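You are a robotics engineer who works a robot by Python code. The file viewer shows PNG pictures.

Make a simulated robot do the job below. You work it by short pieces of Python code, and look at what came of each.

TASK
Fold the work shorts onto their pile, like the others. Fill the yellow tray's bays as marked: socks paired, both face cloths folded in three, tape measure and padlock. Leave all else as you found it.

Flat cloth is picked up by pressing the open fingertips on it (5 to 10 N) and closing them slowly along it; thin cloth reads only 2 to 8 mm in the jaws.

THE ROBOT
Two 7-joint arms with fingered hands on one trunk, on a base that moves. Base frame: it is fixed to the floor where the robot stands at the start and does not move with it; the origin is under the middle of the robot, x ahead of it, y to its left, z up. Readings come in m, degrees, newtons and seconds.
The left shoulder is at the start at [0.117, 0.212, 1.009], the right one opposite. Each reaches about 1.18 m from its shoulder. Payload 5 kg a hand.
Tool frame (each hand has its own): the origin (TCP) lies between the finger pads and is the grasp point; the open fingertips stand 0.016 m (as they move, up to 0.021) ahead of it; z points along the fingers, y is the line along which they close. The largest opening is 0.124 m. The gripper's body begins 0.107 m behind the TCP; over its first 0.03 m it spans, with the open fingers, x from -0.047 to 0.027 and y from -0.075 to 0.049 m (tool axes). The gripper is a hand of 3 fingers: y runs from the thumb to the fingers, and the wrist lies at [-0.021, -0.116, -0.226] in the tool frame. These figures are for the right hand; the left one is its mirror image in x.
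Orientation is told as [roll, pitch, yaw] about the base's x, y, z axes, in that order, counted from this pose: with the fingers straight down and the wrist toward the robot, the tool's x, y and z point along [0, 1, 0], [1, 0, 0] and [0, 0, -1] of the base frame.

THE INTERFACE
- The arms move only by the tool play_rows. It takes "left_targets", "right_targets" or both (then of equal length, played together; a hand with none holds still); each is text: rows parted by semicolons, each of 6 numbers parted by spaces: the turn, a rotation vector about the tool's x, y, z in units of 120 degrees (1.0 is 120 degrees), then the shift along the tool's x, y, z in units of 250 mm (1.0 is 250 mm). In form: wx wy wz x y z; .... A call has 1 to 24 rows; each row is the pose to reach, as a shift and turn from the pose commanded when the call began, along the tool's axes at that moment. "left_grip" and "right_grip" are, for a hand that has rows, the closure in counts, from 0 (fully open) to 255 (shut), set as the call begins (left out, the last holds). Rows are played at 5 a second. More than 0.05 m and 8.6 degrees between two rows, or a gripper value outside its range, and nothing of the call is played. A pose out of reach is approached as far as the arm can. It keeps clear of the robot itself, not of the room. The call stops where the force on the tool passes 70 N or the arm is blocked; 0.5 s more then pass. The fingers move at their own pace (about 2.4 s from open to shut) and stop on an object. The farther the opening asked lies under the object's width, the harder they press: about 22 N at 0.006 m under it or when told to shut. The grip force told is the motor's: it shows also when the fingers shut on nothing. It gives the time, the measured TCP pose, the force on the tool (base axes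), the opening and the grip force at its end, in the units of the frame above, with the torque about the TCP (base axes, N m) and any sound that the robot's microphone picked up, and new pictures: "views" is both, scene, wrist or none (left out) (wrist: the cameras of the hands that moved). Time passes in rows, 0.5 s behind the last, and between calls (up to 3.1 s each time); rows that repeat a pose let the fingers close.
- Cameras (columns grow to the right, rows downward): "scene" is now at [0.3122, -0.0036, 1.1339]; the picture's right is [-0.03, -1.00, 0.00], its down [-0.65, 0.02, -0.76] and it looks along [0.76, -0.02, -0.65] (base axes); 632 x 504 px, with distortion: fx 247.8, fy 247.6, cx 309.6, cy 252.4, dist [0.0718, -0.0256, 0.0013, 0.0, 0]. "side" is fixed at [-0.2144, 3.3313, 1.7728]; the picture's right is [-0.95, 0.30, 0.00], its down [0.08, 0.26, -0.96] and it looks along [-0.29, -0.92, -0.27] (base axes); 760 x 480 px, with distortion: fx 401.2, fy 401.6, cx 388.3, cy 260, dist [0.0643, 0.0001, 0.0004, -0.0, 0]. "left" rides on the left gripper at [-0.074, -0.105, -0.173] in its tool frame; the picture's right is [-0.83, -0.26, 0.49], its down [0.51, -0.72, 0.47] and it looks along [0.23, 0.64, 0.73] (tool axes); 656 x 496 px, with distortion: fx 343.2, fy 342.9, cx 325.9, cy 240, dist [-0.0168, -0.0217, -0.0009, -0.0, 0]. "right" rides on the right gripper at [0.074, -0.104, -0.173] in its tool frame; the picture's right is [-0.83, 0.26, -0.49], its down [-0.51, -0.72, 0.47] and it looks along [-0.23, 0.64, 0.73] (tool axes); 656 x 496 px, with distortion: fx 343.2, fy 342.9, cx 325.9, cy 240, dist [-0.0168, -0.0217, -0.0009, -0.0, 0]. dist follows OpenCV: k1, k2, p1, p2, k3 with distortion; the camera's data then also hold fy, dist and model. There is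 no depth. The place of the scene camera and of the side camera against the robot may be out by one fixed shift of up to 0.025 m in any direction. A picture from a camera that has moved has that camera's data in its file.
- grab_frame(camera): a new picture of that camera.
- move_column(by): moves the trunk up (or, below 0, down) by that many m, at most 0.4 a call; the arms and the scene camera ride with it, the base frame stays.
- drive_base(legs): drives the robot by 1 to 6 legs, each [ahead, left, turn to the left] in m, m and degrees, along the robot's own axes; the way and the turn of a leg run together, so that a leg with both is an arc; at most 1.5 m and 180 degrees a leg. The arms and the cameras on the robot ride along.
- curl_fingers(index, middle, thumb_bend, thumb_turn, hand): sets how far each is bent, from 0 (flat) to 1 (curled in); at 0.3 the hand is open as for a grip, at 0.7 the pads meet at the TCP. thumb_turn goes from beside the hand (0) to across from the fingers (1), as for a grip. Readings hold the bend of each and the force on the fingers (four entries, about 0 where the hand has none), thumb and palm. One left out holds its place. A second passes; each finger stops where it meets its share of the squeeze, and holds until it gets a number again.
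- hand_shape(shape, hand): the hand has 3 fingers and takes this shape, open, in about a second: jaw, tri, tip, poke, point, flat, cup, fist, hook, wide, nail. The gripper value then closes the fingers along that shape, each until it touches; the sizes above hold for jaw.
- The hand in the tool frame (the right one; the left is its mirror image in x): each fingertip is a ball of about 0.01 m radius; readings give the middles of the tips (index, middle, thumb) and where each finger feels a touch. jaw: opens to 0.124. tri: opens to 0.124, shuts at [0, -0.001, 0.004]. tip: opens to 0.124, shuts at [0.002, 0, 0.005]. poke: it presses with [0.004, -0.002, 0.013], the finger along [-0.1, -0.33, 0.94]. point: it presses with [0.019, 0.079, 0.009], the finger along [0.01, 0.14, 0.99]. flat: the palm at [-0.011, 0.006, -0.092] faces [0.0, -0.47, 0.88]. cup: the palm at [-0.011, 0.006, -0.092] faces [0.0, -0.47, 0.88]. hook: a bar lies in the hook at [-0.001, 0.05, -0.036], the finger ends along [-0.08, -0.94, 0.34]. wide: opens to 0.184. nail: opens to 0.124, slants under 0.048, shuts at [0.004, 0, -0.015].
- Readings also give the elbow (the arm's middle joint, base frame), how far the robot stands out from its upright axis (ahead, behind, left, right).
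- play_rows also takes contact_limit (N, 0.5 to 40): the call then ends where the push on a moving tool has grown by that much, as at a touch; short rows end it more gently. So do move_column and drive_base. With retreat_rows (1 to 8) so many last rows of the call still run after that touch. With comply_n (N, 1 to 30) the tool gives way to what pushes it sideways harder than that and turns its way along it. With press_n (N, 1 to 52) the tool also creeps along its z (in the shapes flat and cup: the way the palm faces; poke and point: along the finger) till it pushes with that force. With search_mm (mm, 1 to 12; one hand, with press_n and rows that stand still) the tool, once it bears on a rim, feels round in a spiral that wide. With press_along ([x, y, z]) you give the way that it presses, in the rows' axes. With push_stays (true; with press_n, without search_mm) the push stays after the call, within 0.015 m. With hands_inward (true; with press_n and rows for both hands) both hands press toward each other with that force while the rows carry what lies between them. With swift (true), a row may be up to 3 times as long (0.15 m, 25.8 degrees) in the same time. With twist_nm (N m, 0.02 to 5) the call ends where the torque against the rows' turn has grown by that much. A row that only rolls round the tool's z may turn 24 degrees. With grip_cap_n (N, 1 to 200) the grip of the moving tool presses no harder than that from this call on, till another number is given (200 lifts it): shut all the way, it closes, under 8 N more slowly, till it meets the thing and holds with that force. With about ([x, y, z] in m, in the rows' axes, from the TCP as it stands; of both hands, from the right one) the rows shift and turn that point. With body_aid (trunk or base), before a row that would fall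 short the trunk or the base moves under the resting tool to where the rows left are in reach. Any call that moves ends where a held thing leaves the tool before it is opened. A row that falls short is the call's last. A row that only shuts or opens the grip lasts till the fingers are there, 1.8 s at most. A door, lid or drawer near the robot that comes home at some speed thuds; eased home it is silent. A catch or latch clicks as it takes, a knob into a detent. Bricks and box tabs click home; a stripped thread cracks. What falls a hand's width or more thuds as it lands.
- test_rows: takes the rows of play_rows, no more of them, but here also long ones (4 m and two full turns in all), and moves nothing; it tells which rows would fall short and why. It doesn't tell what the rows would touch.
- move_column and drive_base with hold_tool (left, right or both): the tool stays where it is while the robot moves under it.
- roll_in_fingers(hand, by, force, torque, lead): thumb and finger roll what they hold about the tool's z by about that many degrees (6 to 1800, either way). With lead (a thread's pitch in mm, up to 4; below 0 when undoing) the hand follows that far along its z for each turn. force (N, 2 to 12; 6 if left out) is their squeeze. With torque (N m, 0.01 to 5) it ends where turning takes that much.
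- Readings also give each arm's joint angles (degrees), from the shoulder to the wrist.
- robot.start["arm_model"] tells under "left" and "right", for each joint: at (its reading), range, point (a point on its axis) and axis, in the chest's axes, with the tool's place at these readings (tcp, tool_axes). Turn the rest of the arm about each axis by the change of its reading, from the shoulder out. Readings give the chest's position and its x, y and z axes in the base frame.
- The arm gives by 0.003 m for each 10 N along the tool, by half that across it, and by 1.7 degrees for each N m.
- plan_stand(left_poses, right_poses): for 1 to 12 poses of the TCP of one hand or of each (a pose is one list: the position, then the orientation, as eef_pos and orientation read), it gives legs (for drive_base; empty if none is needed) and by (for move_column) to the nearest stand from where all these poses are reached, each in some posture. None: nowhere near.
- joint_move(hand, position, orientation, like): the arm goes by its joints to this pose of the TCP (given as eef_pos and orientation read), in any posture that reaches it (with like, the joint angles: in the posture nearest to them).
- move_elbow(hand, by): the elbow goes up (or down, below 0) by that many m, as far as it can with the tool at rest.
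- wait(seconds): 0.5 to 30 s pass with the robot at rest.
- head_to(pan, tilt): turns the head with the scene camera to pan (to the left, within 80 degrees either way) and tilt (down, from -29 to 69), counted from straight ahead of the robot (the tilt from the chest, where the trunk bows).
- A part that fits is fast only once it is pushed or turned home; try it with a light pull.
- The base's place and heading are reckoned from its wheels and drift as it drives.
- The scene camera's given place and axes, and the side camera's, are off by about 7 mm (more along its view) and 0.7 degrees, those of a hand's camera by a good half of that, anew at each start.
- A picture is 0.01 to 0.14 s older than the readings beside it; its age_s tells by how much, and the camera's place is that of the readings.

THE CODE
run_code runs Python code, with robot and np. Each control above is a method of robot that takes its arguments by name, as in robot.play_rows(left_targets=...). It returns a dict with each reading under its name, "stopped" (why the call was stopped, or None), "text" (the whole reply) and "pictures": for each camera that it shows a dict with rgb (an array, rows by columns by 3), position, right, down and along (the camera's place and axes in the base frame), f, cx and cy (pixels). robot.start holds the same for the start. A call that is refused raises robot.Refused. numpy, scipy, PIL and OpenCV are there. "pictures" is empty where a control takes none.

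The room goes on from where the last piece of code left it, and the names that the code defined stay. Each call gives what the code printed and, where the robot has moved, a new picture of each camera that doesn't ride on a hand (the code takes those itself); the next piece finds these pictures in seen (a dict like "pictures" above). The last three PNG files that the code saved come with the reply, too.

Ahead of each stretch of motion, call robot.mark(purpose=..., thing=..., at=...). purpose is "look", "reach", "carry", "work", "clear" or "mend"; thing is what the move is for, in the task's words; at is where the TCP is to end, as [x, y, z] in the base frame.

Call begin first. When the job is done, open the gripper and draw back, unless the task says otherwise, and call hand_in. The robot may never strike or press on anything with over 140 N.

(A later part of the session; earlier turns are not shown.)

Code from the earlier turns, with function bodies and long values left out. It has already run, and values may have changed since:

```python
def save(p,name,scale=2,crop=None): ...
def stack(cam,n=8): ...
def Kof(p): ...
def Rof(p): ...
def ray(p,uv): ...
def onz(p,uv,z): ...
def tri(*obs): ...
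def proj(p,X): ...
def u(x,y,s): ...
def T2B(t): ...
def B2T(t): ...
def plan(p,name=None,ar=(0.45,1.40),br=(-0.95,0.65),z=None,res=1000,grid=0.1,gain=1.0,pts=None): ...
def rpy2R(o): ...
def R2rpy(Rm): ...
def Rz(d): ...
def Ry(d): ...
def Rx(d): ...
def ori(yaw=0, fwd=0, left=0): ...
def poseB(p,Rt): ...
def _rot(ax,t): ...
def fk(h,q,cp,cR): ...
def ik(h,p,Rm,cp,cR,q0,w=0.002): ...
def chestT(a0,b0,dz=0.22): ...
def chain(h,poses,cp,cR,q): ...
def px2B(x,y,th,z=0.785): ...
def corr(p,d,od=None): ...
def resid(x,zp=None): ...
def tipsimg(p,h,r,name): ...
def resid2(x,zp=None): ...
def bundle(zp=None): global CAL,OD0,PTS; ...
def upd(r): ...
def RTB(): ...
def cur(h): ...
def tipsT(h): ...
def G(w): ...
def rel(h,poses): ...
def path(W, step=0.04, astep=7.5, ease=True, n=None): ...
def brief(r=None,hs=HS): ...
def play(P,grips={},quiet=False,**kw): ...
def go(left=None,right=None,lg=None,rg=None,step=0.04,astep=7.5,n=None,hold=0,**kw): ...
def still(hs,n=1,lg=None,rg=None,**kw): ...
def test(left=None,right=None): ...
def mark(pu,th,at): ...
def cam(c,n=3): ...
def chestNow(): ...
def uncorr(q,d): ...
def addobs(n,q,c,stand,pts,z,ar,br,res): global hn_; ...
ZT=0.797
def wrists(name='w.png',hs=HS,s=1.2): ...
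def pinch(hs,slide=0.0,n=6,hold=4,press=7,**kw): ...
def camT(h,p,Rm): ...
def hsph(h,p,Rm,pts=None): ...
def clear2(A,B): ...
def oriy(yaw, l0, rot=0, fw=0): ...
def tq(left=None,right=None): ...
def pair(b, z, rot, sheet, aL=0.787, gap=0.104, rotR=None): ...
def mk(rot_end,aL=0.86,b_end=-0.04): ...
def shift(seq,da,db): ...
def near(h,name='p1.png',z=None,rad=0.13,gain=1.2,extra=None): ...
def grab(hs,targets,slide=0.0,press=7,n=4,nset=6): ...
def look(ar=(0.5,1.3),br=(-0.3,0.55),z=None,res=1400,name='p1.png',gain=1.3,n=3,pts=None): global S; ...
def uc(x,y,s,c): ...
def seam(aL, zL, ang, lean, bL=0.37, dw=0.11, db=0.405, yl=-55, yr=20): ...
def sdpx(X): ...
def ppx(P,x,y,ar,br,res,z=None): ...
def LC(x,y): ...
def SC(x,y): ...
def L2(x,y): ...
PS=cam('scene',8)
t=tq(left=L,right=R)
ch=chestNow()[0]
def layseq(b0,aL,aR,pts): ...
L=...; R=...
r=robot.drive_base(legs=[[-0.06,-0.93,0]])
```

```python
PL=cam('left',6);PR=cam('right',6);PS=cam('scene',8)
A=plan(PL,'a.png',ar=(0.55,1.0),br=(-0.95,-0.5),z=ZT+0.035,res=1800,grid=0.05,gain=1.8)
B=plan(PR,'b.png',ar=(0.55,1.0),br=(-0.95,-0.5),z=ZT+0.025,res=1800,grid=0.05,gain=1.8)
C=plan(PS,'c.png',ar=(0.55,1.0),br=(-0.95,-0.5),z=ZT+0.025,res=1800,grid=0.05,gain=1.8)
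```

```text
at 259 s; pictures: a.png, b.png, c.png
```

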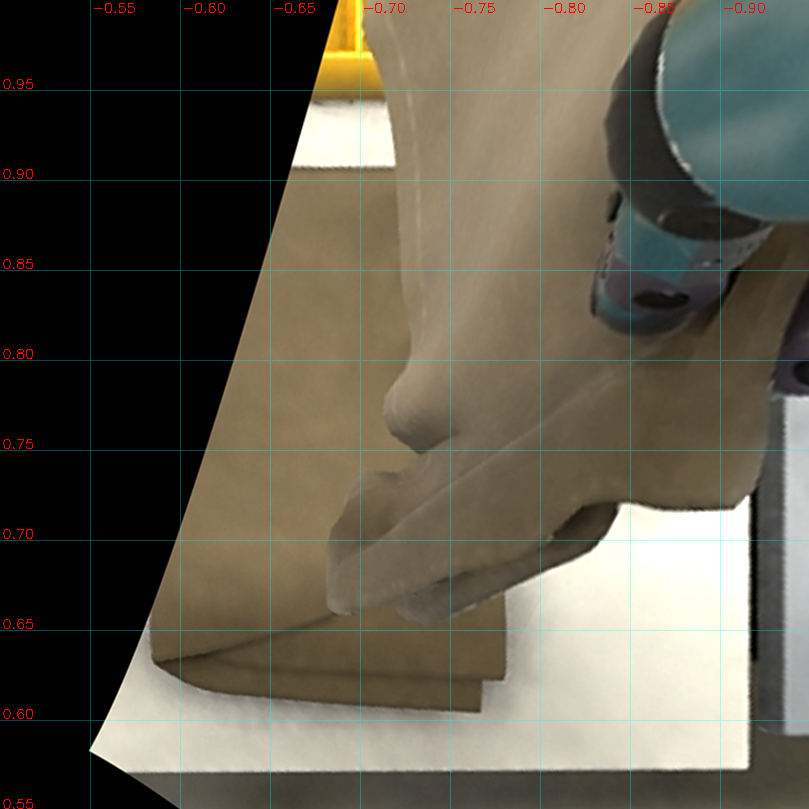

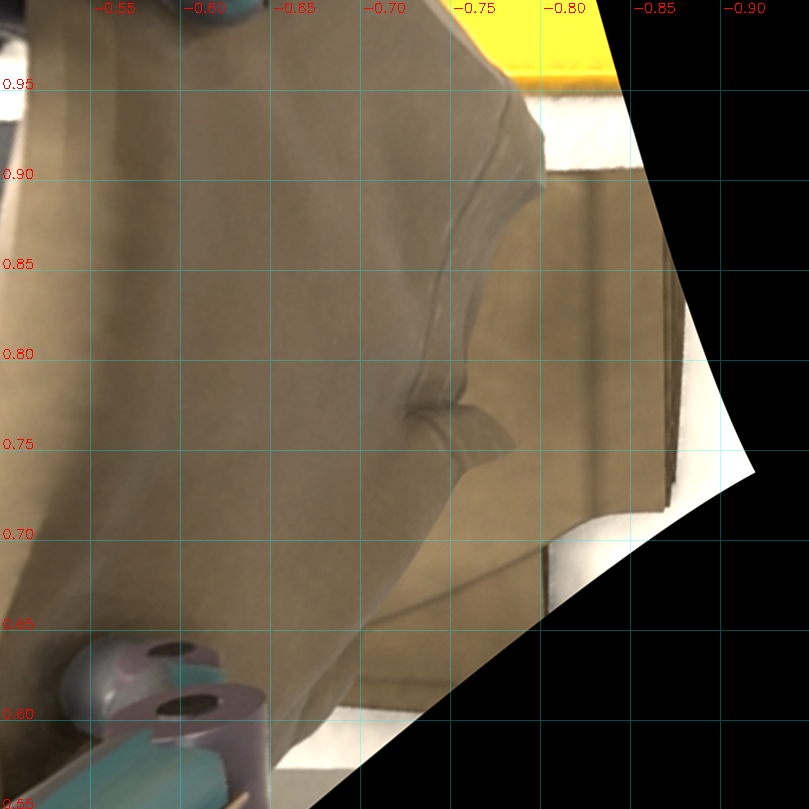

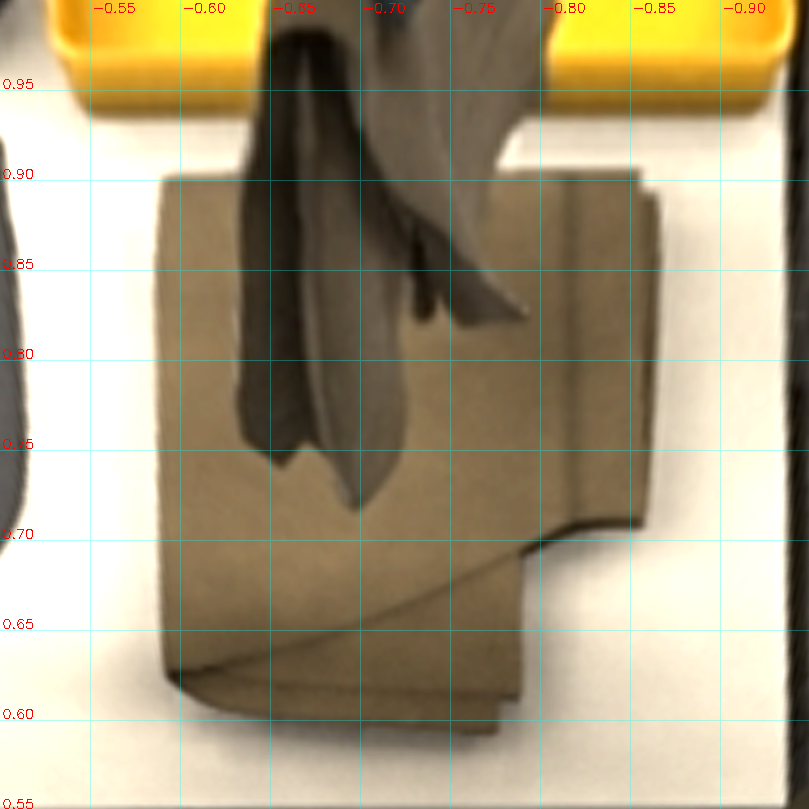

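```python
def lay(pts,aL=0.692,aR=0.846):
    return [([aL,b+0.012,z+0.01],ori(-90,0,-ll)) for b,z,ll,lr in pts],[([aR,b,z],ori(90,0,-lr)) for b,z,ll,lr in pts]
P_=[(-0.82,1.125,0,0),(-0.862,1.10,0,0),(-0.847,1.05,4,4),(-0.817,1.005,10,10),(-0.78,0.97,16,15),(-0.745,0.94,22,20),(-0.685,0.89,30,27),(-0.632,0.853,36,32)]
L,R=lay(P_); t=tq(left=L,right=R); print(t)
if 'short' not in t:
    mark('carry','work shorts',[0.692,-0.62,0.863])
    L,R=lay(P_[:5])
    r=go(left=L,right=R,step=0.014,astep=5)
    wrists('b.png',s=1.3)
    save(cam('scene',8),'c.png',5,crop=(200,170,420,370))
```

```text
every row is in reach
L [ 0.692  -0.7667  0.9798] z [ 0.   -0.28 -0.96] y [ 0.   -0.96  0.28] w 0.0 gf 22.5 F [ 1.2 -0.3 -0.1] ff [0.1, 0.0, 0.1, 0.1, 0.0, 0.0] q [ 46  38 -41 122  81 -68 -34] elb [ 0.46 -0.26  1.01]
R [ 0.8451 -0.7793  0.9702] z [ 0.   -0.26 -0.97] y [ 0.    0.97 -0.26] w 0.0 gf 21.9 F [-0.1  0.9 -0.1] ff [0.0, 0.1, 0.0, 0.1, 0.0, 0.0] q [102  35 -99  99  96 -60 -30] elb [ 0.64 -1.21  1.3 ]
  > left joints allow a turn about the tool's z of: [120.0, -110.0]
  > right joints allow a turn about the tool's z of: [80.0, -150.0]
at 264 s; pictures: scene, side, b.png, c.png
```

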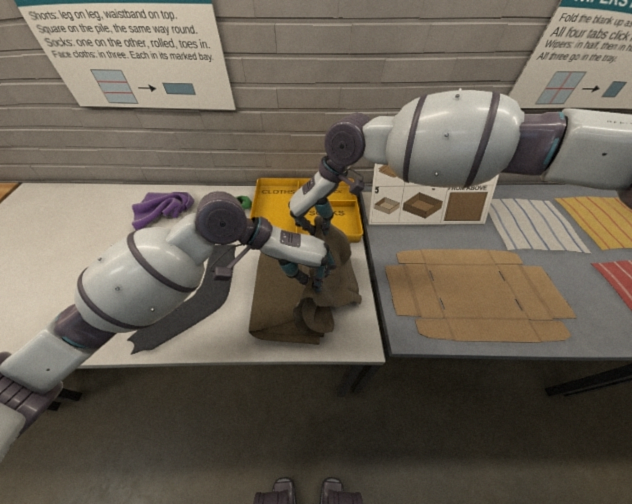

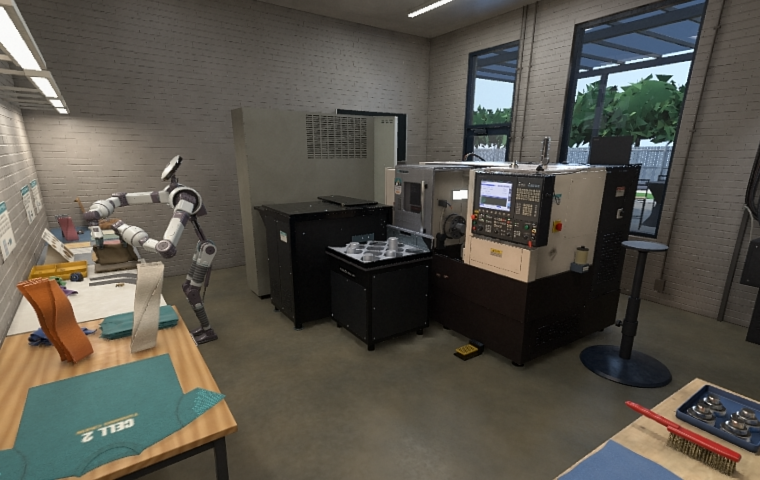

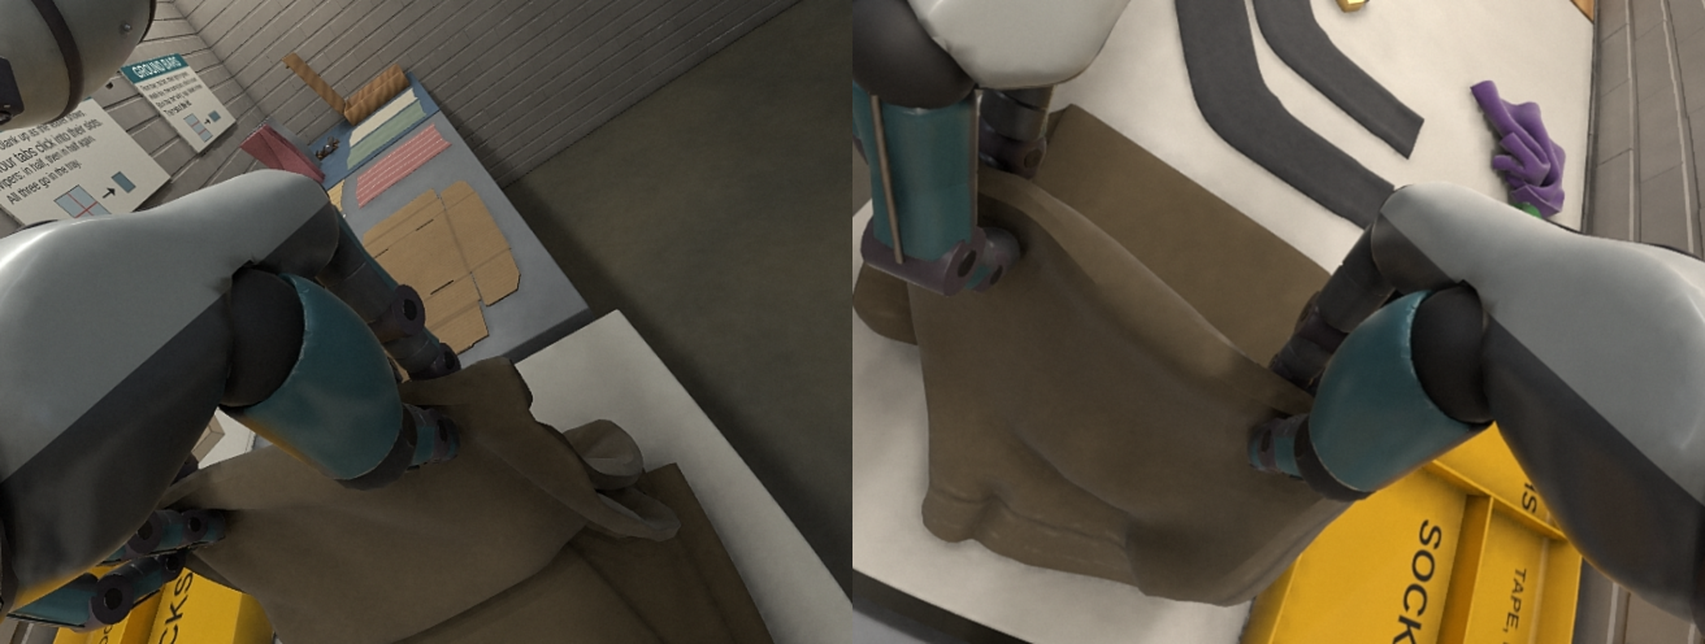

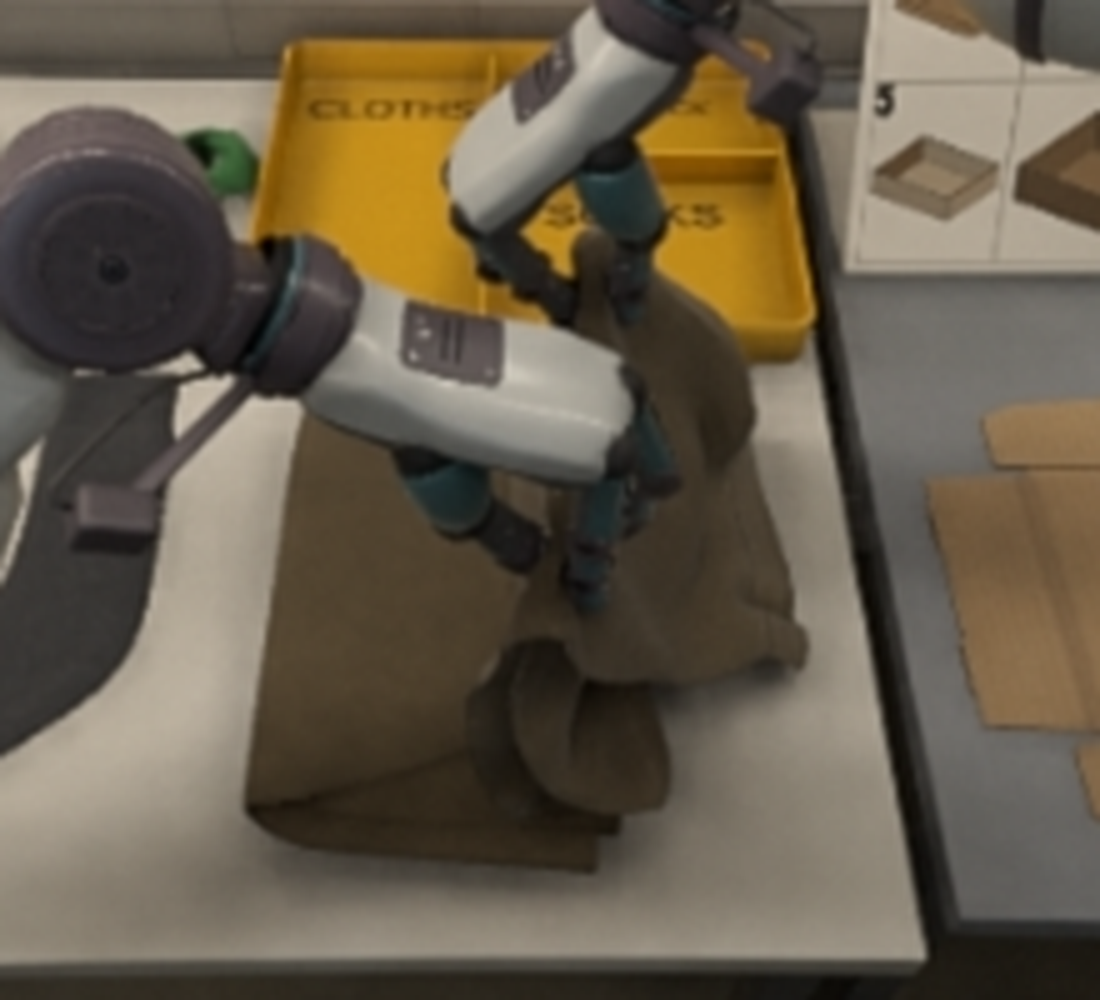

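```python
L,R=lay([(-0.74,0.982,20,18),(-0.695,0.962,25,22)])
mark('carry','work shorts',[0.692,-0.62,0.863])
r=go(left=L,right=R,step=0.014,astep=5)
wrists('b.png',s=1.3)
save(cam('scene',8),'c.png',5,crop=(200,170,420,370))
```

```text
L [ 0.692  -0.6836  0.9725] z [-0.   -0.42 -0.91] y [-0.   -0.91  0.42] w 0.0 gf 22.5 F [ 1.  -0.4 -0.6] ff [0.1, 0.1, 0.0, 0.1, 0.0, 0.0] q [ 36  46 -30 120  98 -63 -51] elb [ 0.38 -0.21  1.02]
R [ 0.8459 -0.6947  0.9618] z [ 0.   -0.38 -0.93] y [-0.    0.93 -0.38] w 0.0 gf 22.4 F [ 0.   0.4 -0.2] ff [0.0, 0.1, 0.0, 0.0, 0.0, 0.1] q [ 104   22 -102   93   93  -63  -21] elb [ 0.69 -1.11  1.31]
  > left joints allow a turn about the tool's z of: [160.0, -130.0]
  > right joints allow a turn about the tool's z of: [80.0, -150.0]
at 266 s; pictures: scene, side, b.png, c.png
```

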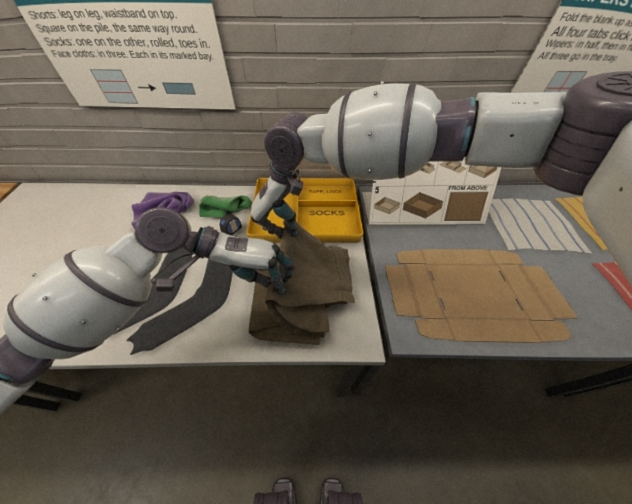

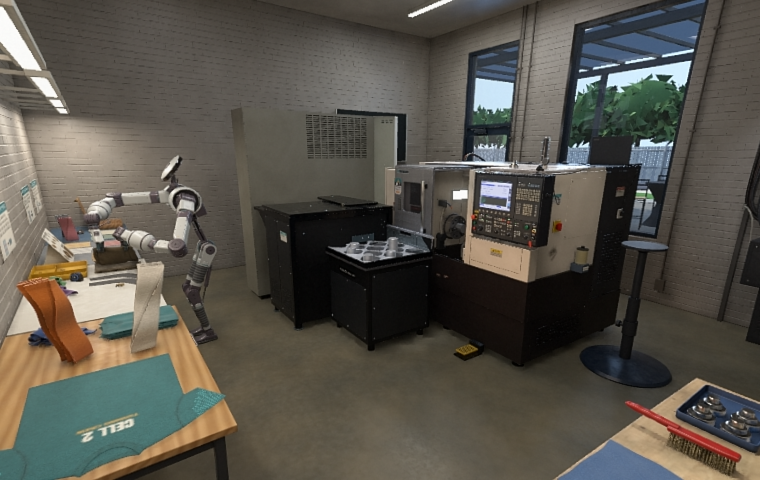

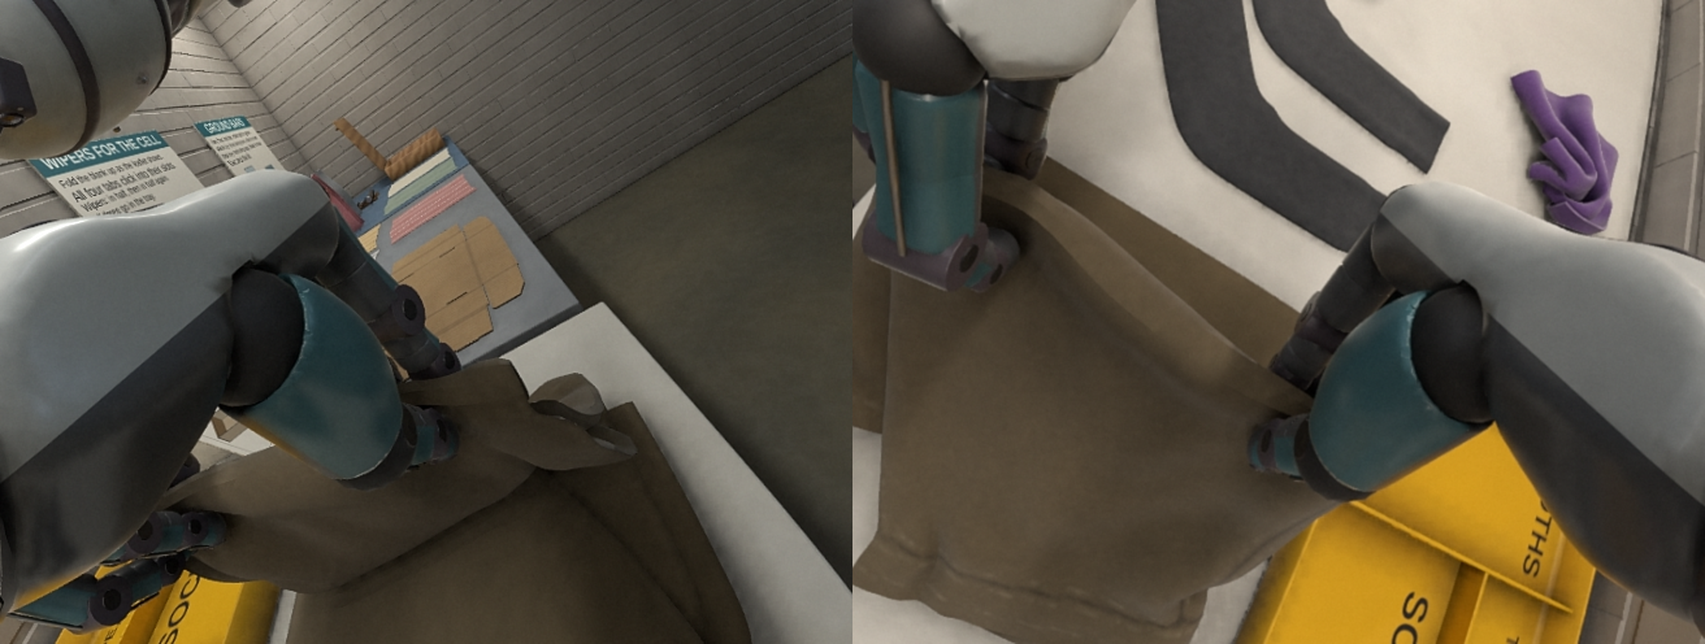

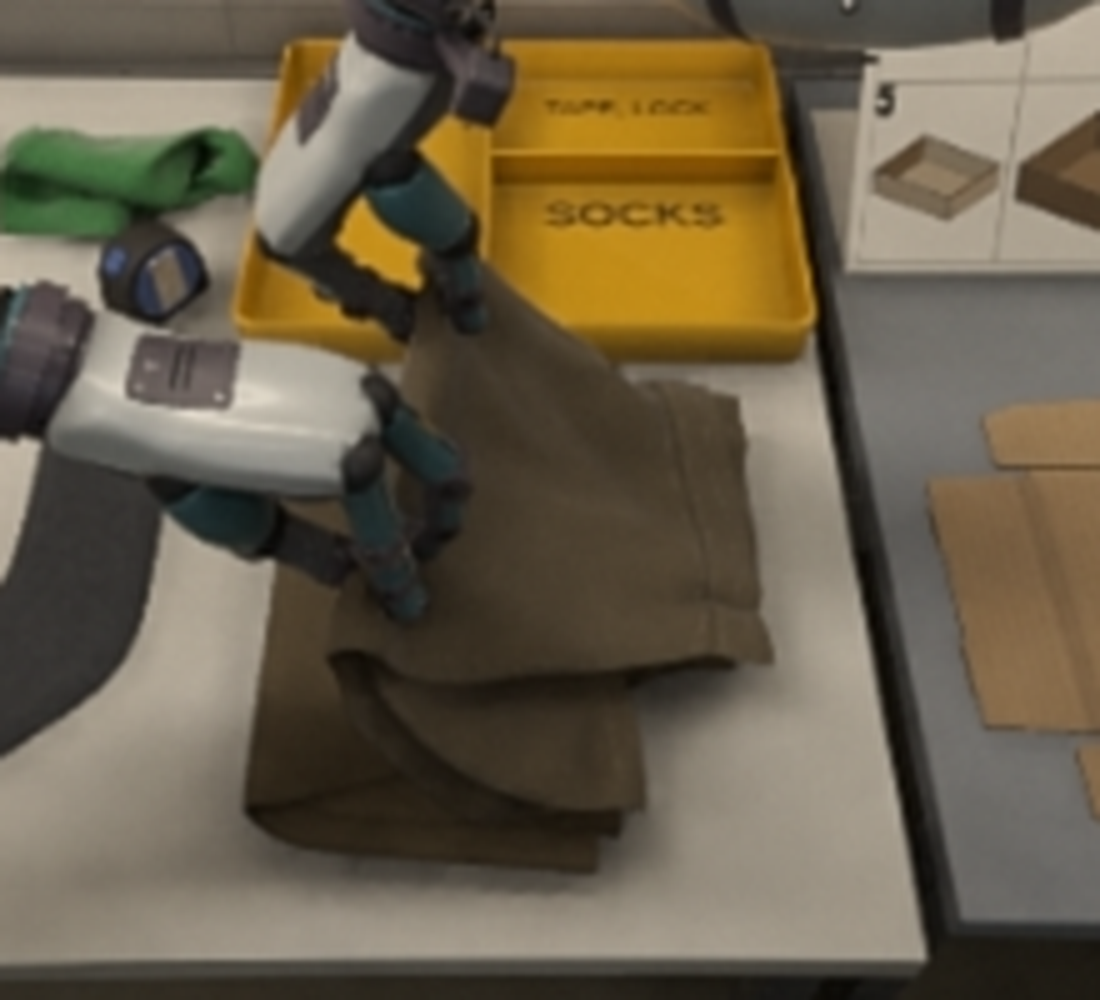

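```python
L,R=lay([(-0.665,0.915,30,27),(-0.64,0.875,35,31),(-0.63,0.856,38,33)],aL=0.687,aR=0.841)
mark('carry','work shorts',[0.687,-0.618,0.866])
r=go(left=L,right=R,step=0.014,astep=5)
wrists('b.png',s=1.3)
save(cam('scene',8),'c.png',5,crop=(200,170,420,370))
print(tipsT('left'),tipsT('right'))
```

```text
L [ 0.6866 -0.6178  0.8665] z [-0.   -0.61 -0.79] y [-0.   -0.79  0.61] w 0.0 gf 22.4 F [ 1.5 -0.5  1. ] ff [0.0, 0.0, 0.0, 0.1, 0.1, 0.0] q [ 21  44 -21 106 115 -66 -81] elb [ 0.3  -0.22  0.99]
R [ 0.8402 -0.6298  0.8568] z [-0.   -0.55 -0.84] y [-0.    0.84 -0.55] w 0.0 gf 21.5 F [-0.4  0.5  2.5] ff [0.0, 0.0, 0.0, 0.0, 0.0, 0.0] q [  98    7 -109   78   88  -66  -18] elb [ 0.71 -0.99  1.27]
  > left joints allow a turn about the tool's z of: [130.0, -50.0]
  > right joints allow a turn about the tool's z of: [80.0, -90.0]
[[ 0.6712 -0.6211  0.8636]
 [ 0.7032 -0.6254  0.865 ]
 [ 0.6883 -0.6072  0.8532]] [[ 0.8339 -0.6286  0.8497]
 [ 0.8554 -0.6294  0.8507]
 [ 0.8413 -0.6498  0.8633]]
at 269 s; pictures: scene, side, b.png, c.png
```

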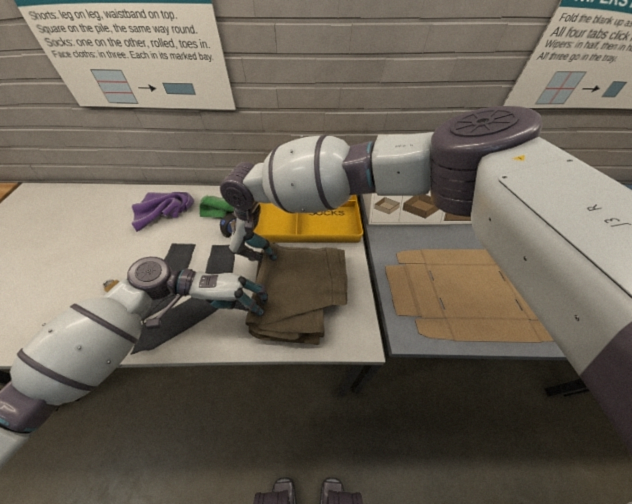

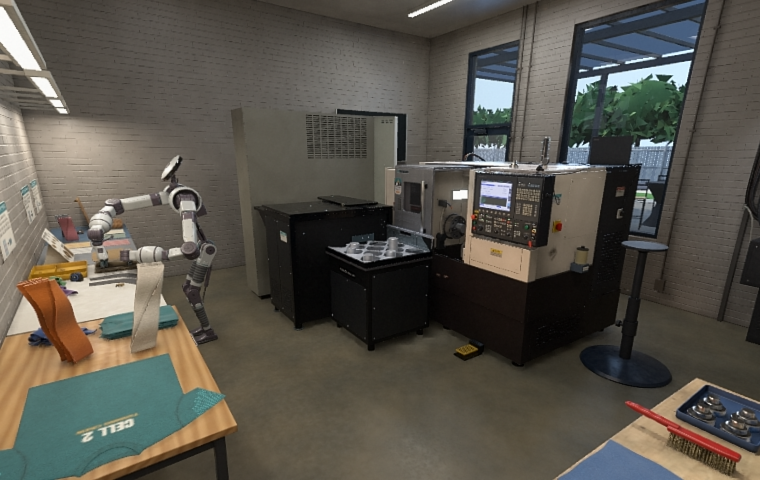

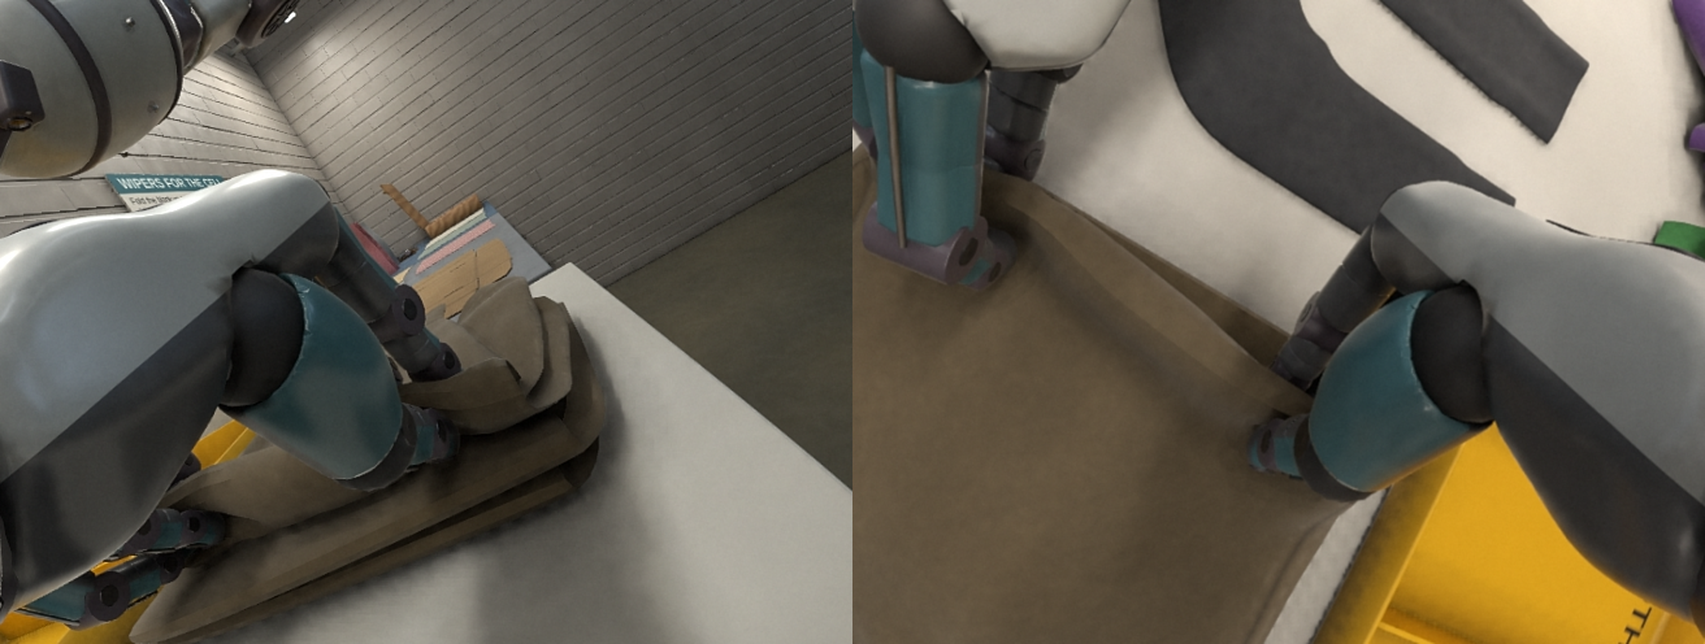

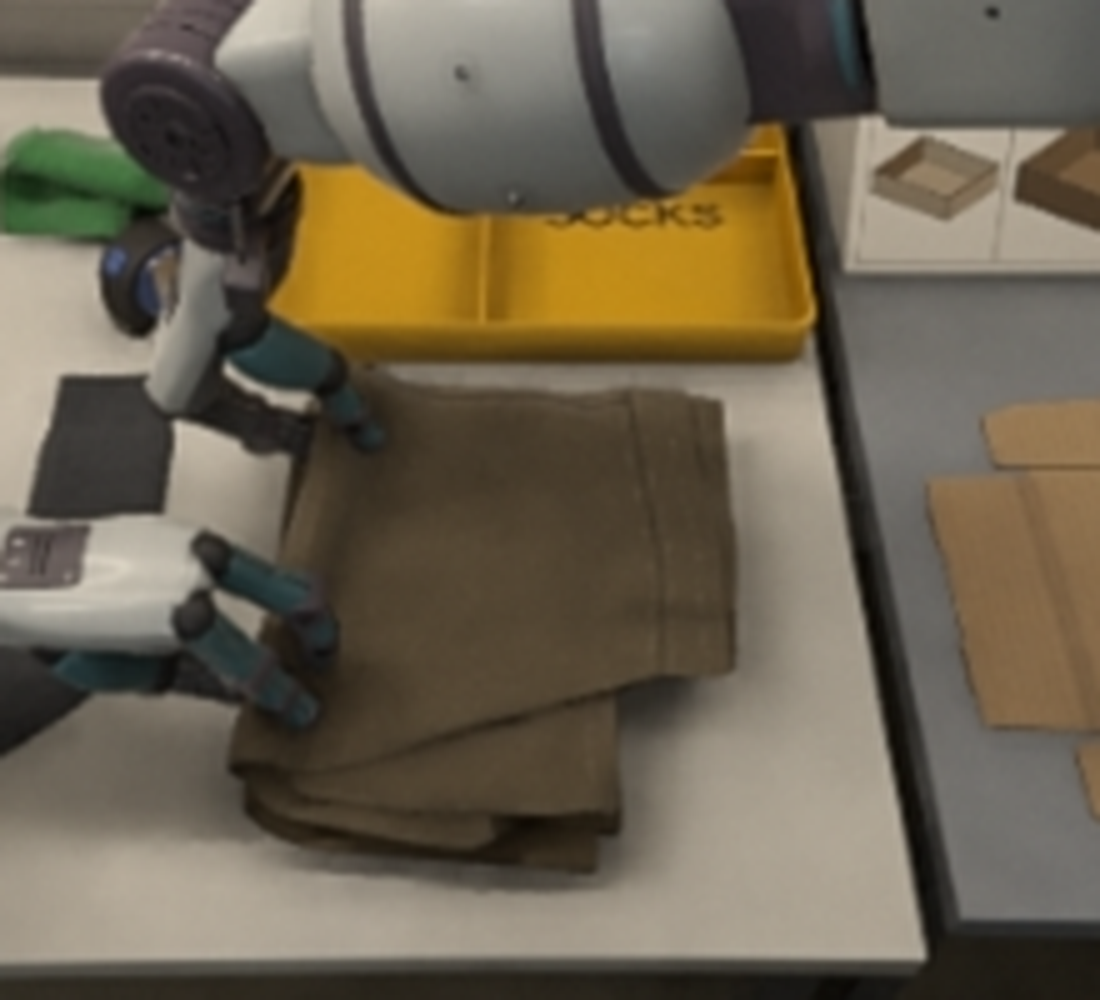

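```python
mark('clear','work shorts',[0.687,-0.53,0.95])
L,R=lay([(-0.626,0.865,38,33)],aL=0.687,aR=0.841)
r=go(left=L,right=R,lg=G(0.04),rg=G(0.04),step=0.004,hold=3,quiet=True)
L,R=lay([(-0.585,0.895,38,33),(-0.545,0.945,30,22)],aL=0.687,aR=0.841)
r=go(left=L,right=R,step=0.015,astep=5)
wrists('b.png',s=1.3)
PS=cam('scene',8); save(PS,'c.png',5,crop=(200,170,420,370))
```

```text
L [ 0.6868 -0.5326  0.9552] z [ 0.   -0.5  -0.86] y [ 0.   -0.86  0.5 ] w 0.0405 gf 0.1 F [ 0.5  0.  -0.1] ff [0.0, 0.1, 0.1, 0.1, 0.0, 0.1] q [ 21  55 -14 112 118 -69 -73] elb [ 0.3  -0.15  1.06]
R [ 0.8419 -0.5451  0.9452] z [ 0.   -0.37 -0.93] y [-0.    0.93 -0.37] w 0.0408 gf 0.0 F [0.3 0.2 0.4] ff [0.0, 0.0, 0.0, 0.0, 0.0, 0.0] q [ 101    6 -101   80   92  -63  -17] elb [ 0.71 -0.97  1.29]
  > left joints allow a turn about the tool's z of: [130.0, -50.0]
  > right joints allow a turn about the tool's z of: [90.0, -90.0]
at 273 s; pictures: scene, side, b.png, c.png
```

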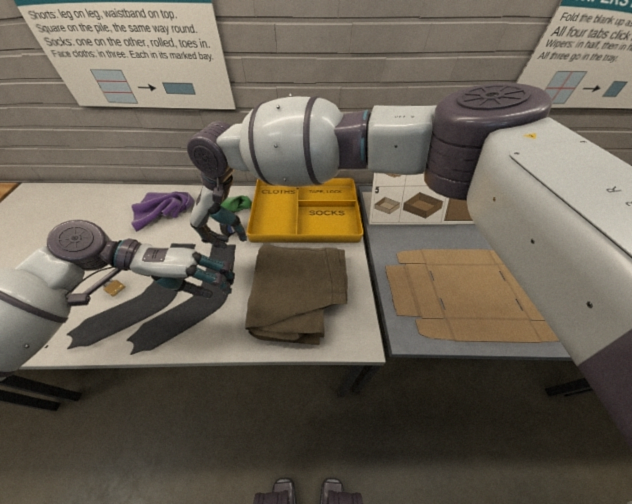

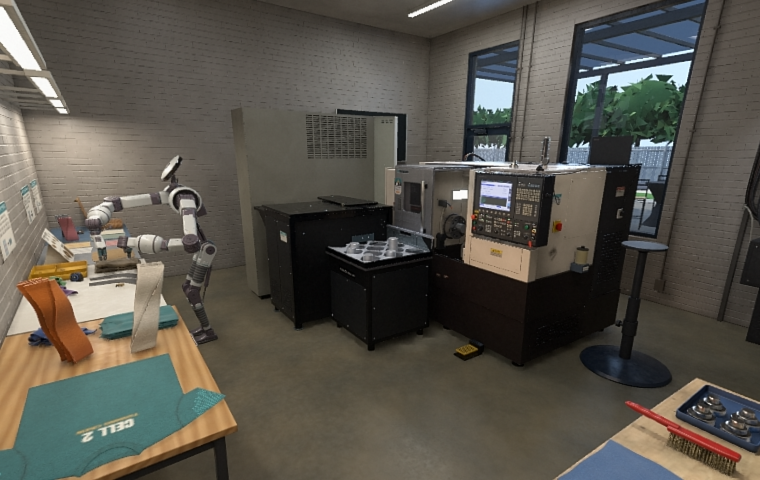

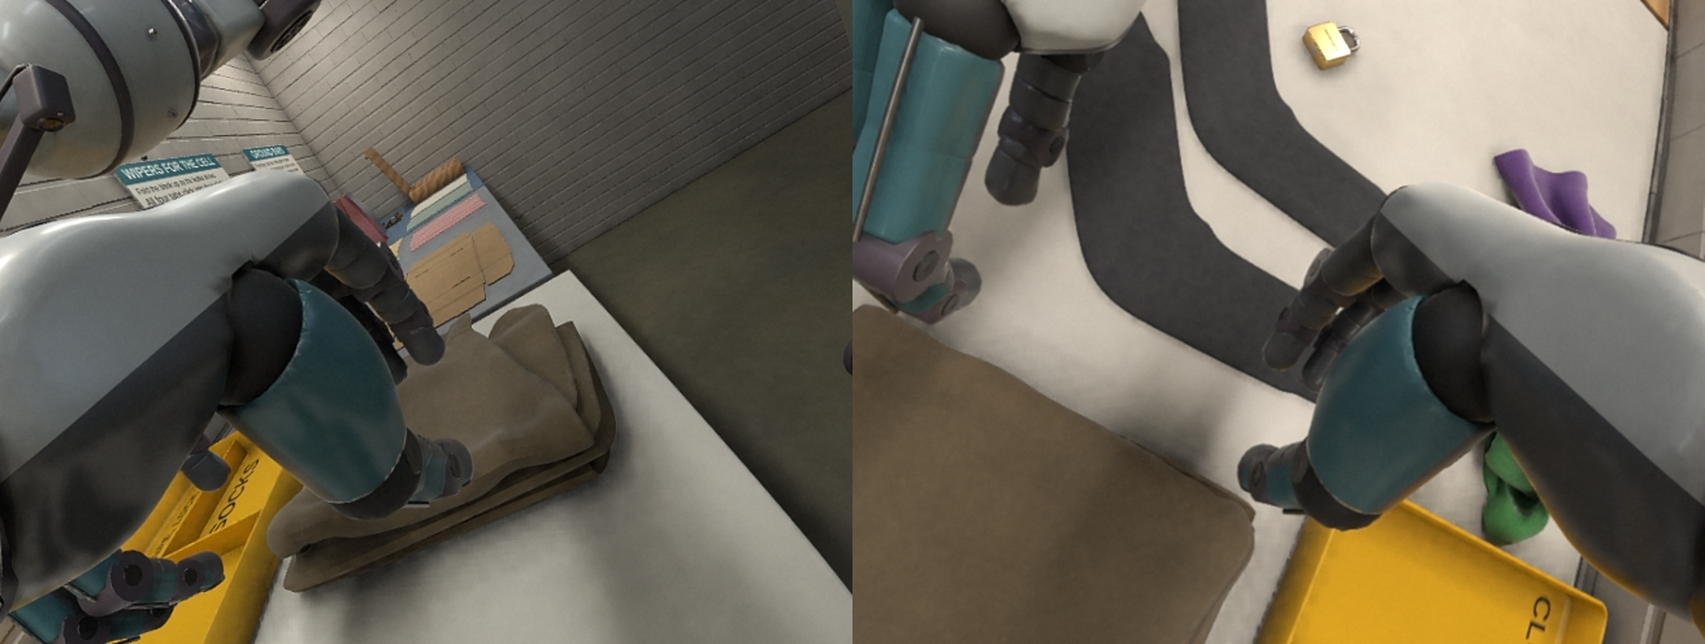

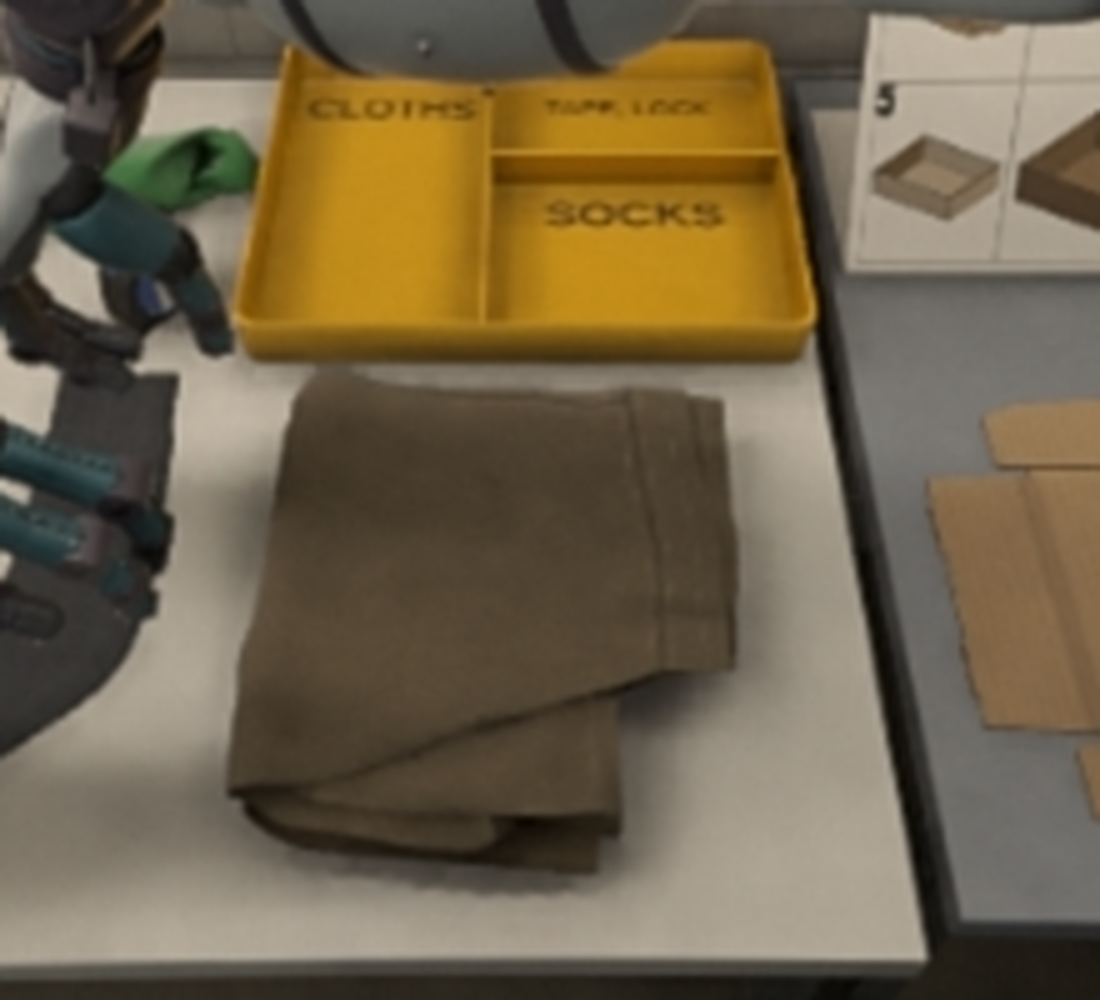

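```python
PS=cam('scene',16); PL=cam('left',8)
def boost(p,g=2.0):
    q=dict(p); q['rgb']=np.clip(p['rgb'].astype(float)*g,0,255).astype(np.uint8); return q
save(boost(PS),'a.png',12,crop=(240,300,340,355))
save(boost(PL),'b.png',6,crop=(330,210,500,390))
plan(PS,'c.png',ar=(0.55,1.0),br=(-0.95,-0.5),z=ZT+0.04,res=1800,grid=0.05,gain=1.8)
```

```text
at 273 s; pictures: a.png, b.png, c.png
```

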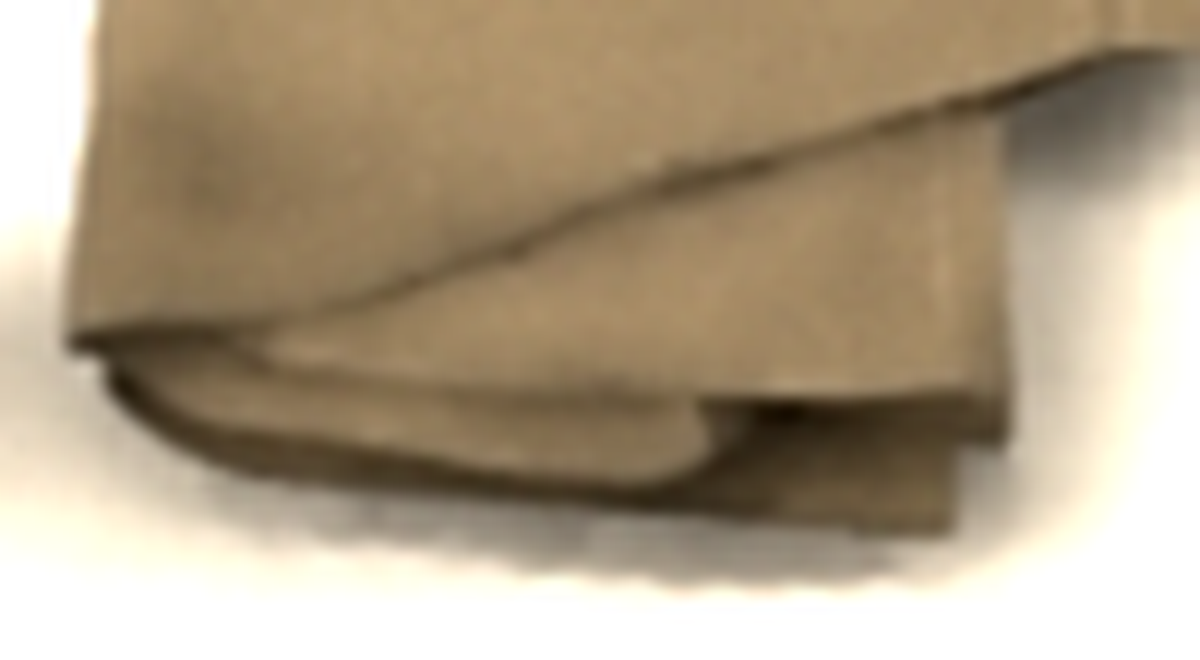

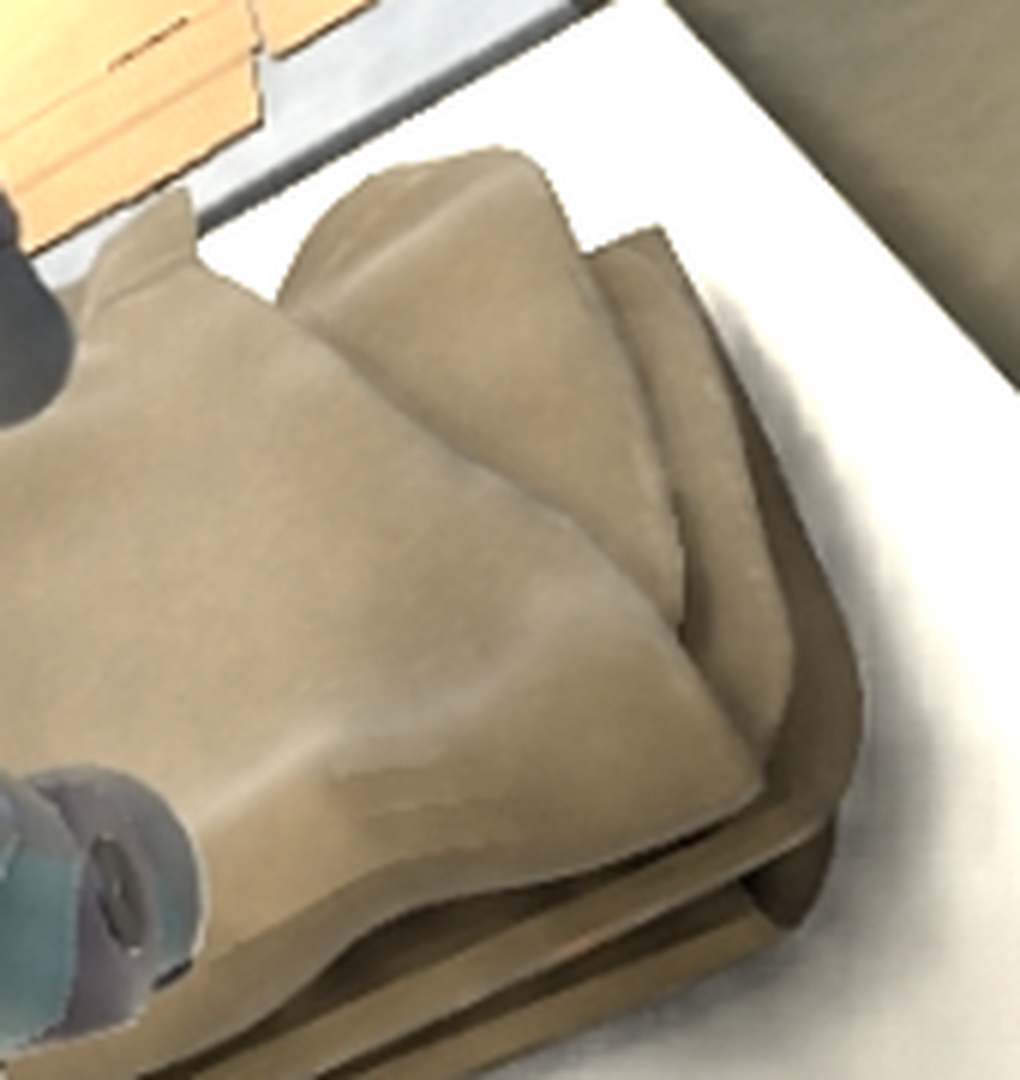

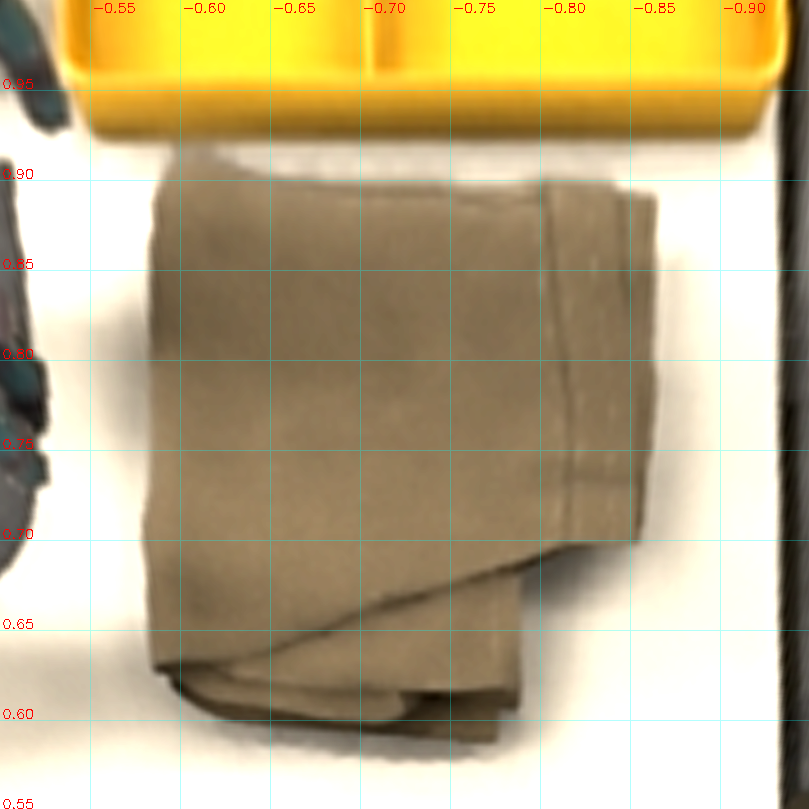

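```python
from scipy.spatial.transform import Rotation as Rot
def Rz(d): return Rot.from_euler('z',d,degrees=True).as_matrix()
def lean(phi,l): return Rz(phi)@ori(0,l)
TH_OPEN=np.array([0,-0.072,0.002])
def thumbAt(p,R): return np.array(p)-R@TH_OPEN
for phi in (0,20,35):
  for l in (45,55):
    Rp=lean(phi,l)
    seq=[([0.76,-0.66,1.0],ori(55,10,-5)),(thumbAt([0.57,-0.72,0.89],Rp),Rp),(thumbAt([0.575,-0.71,0.84],Rp),Rp),(thumbAt([0.65,-0.675,0.838],Rp),Rp),(thumbAt([0.60,-0.81,0.838],Rp),Rp)]
    print(phi,l,tq(left=[([0.72,-0.36,0.98],ori(-60))]*5,right=seq))
```

```text
0 45 every row is in reach
0 55 every row is in reach
20 45 every row is in reach
20 55 every row is in reach
35 45 every row is in reach
35 55 every row is in reach
at 273 s; pictures: scene, side
```

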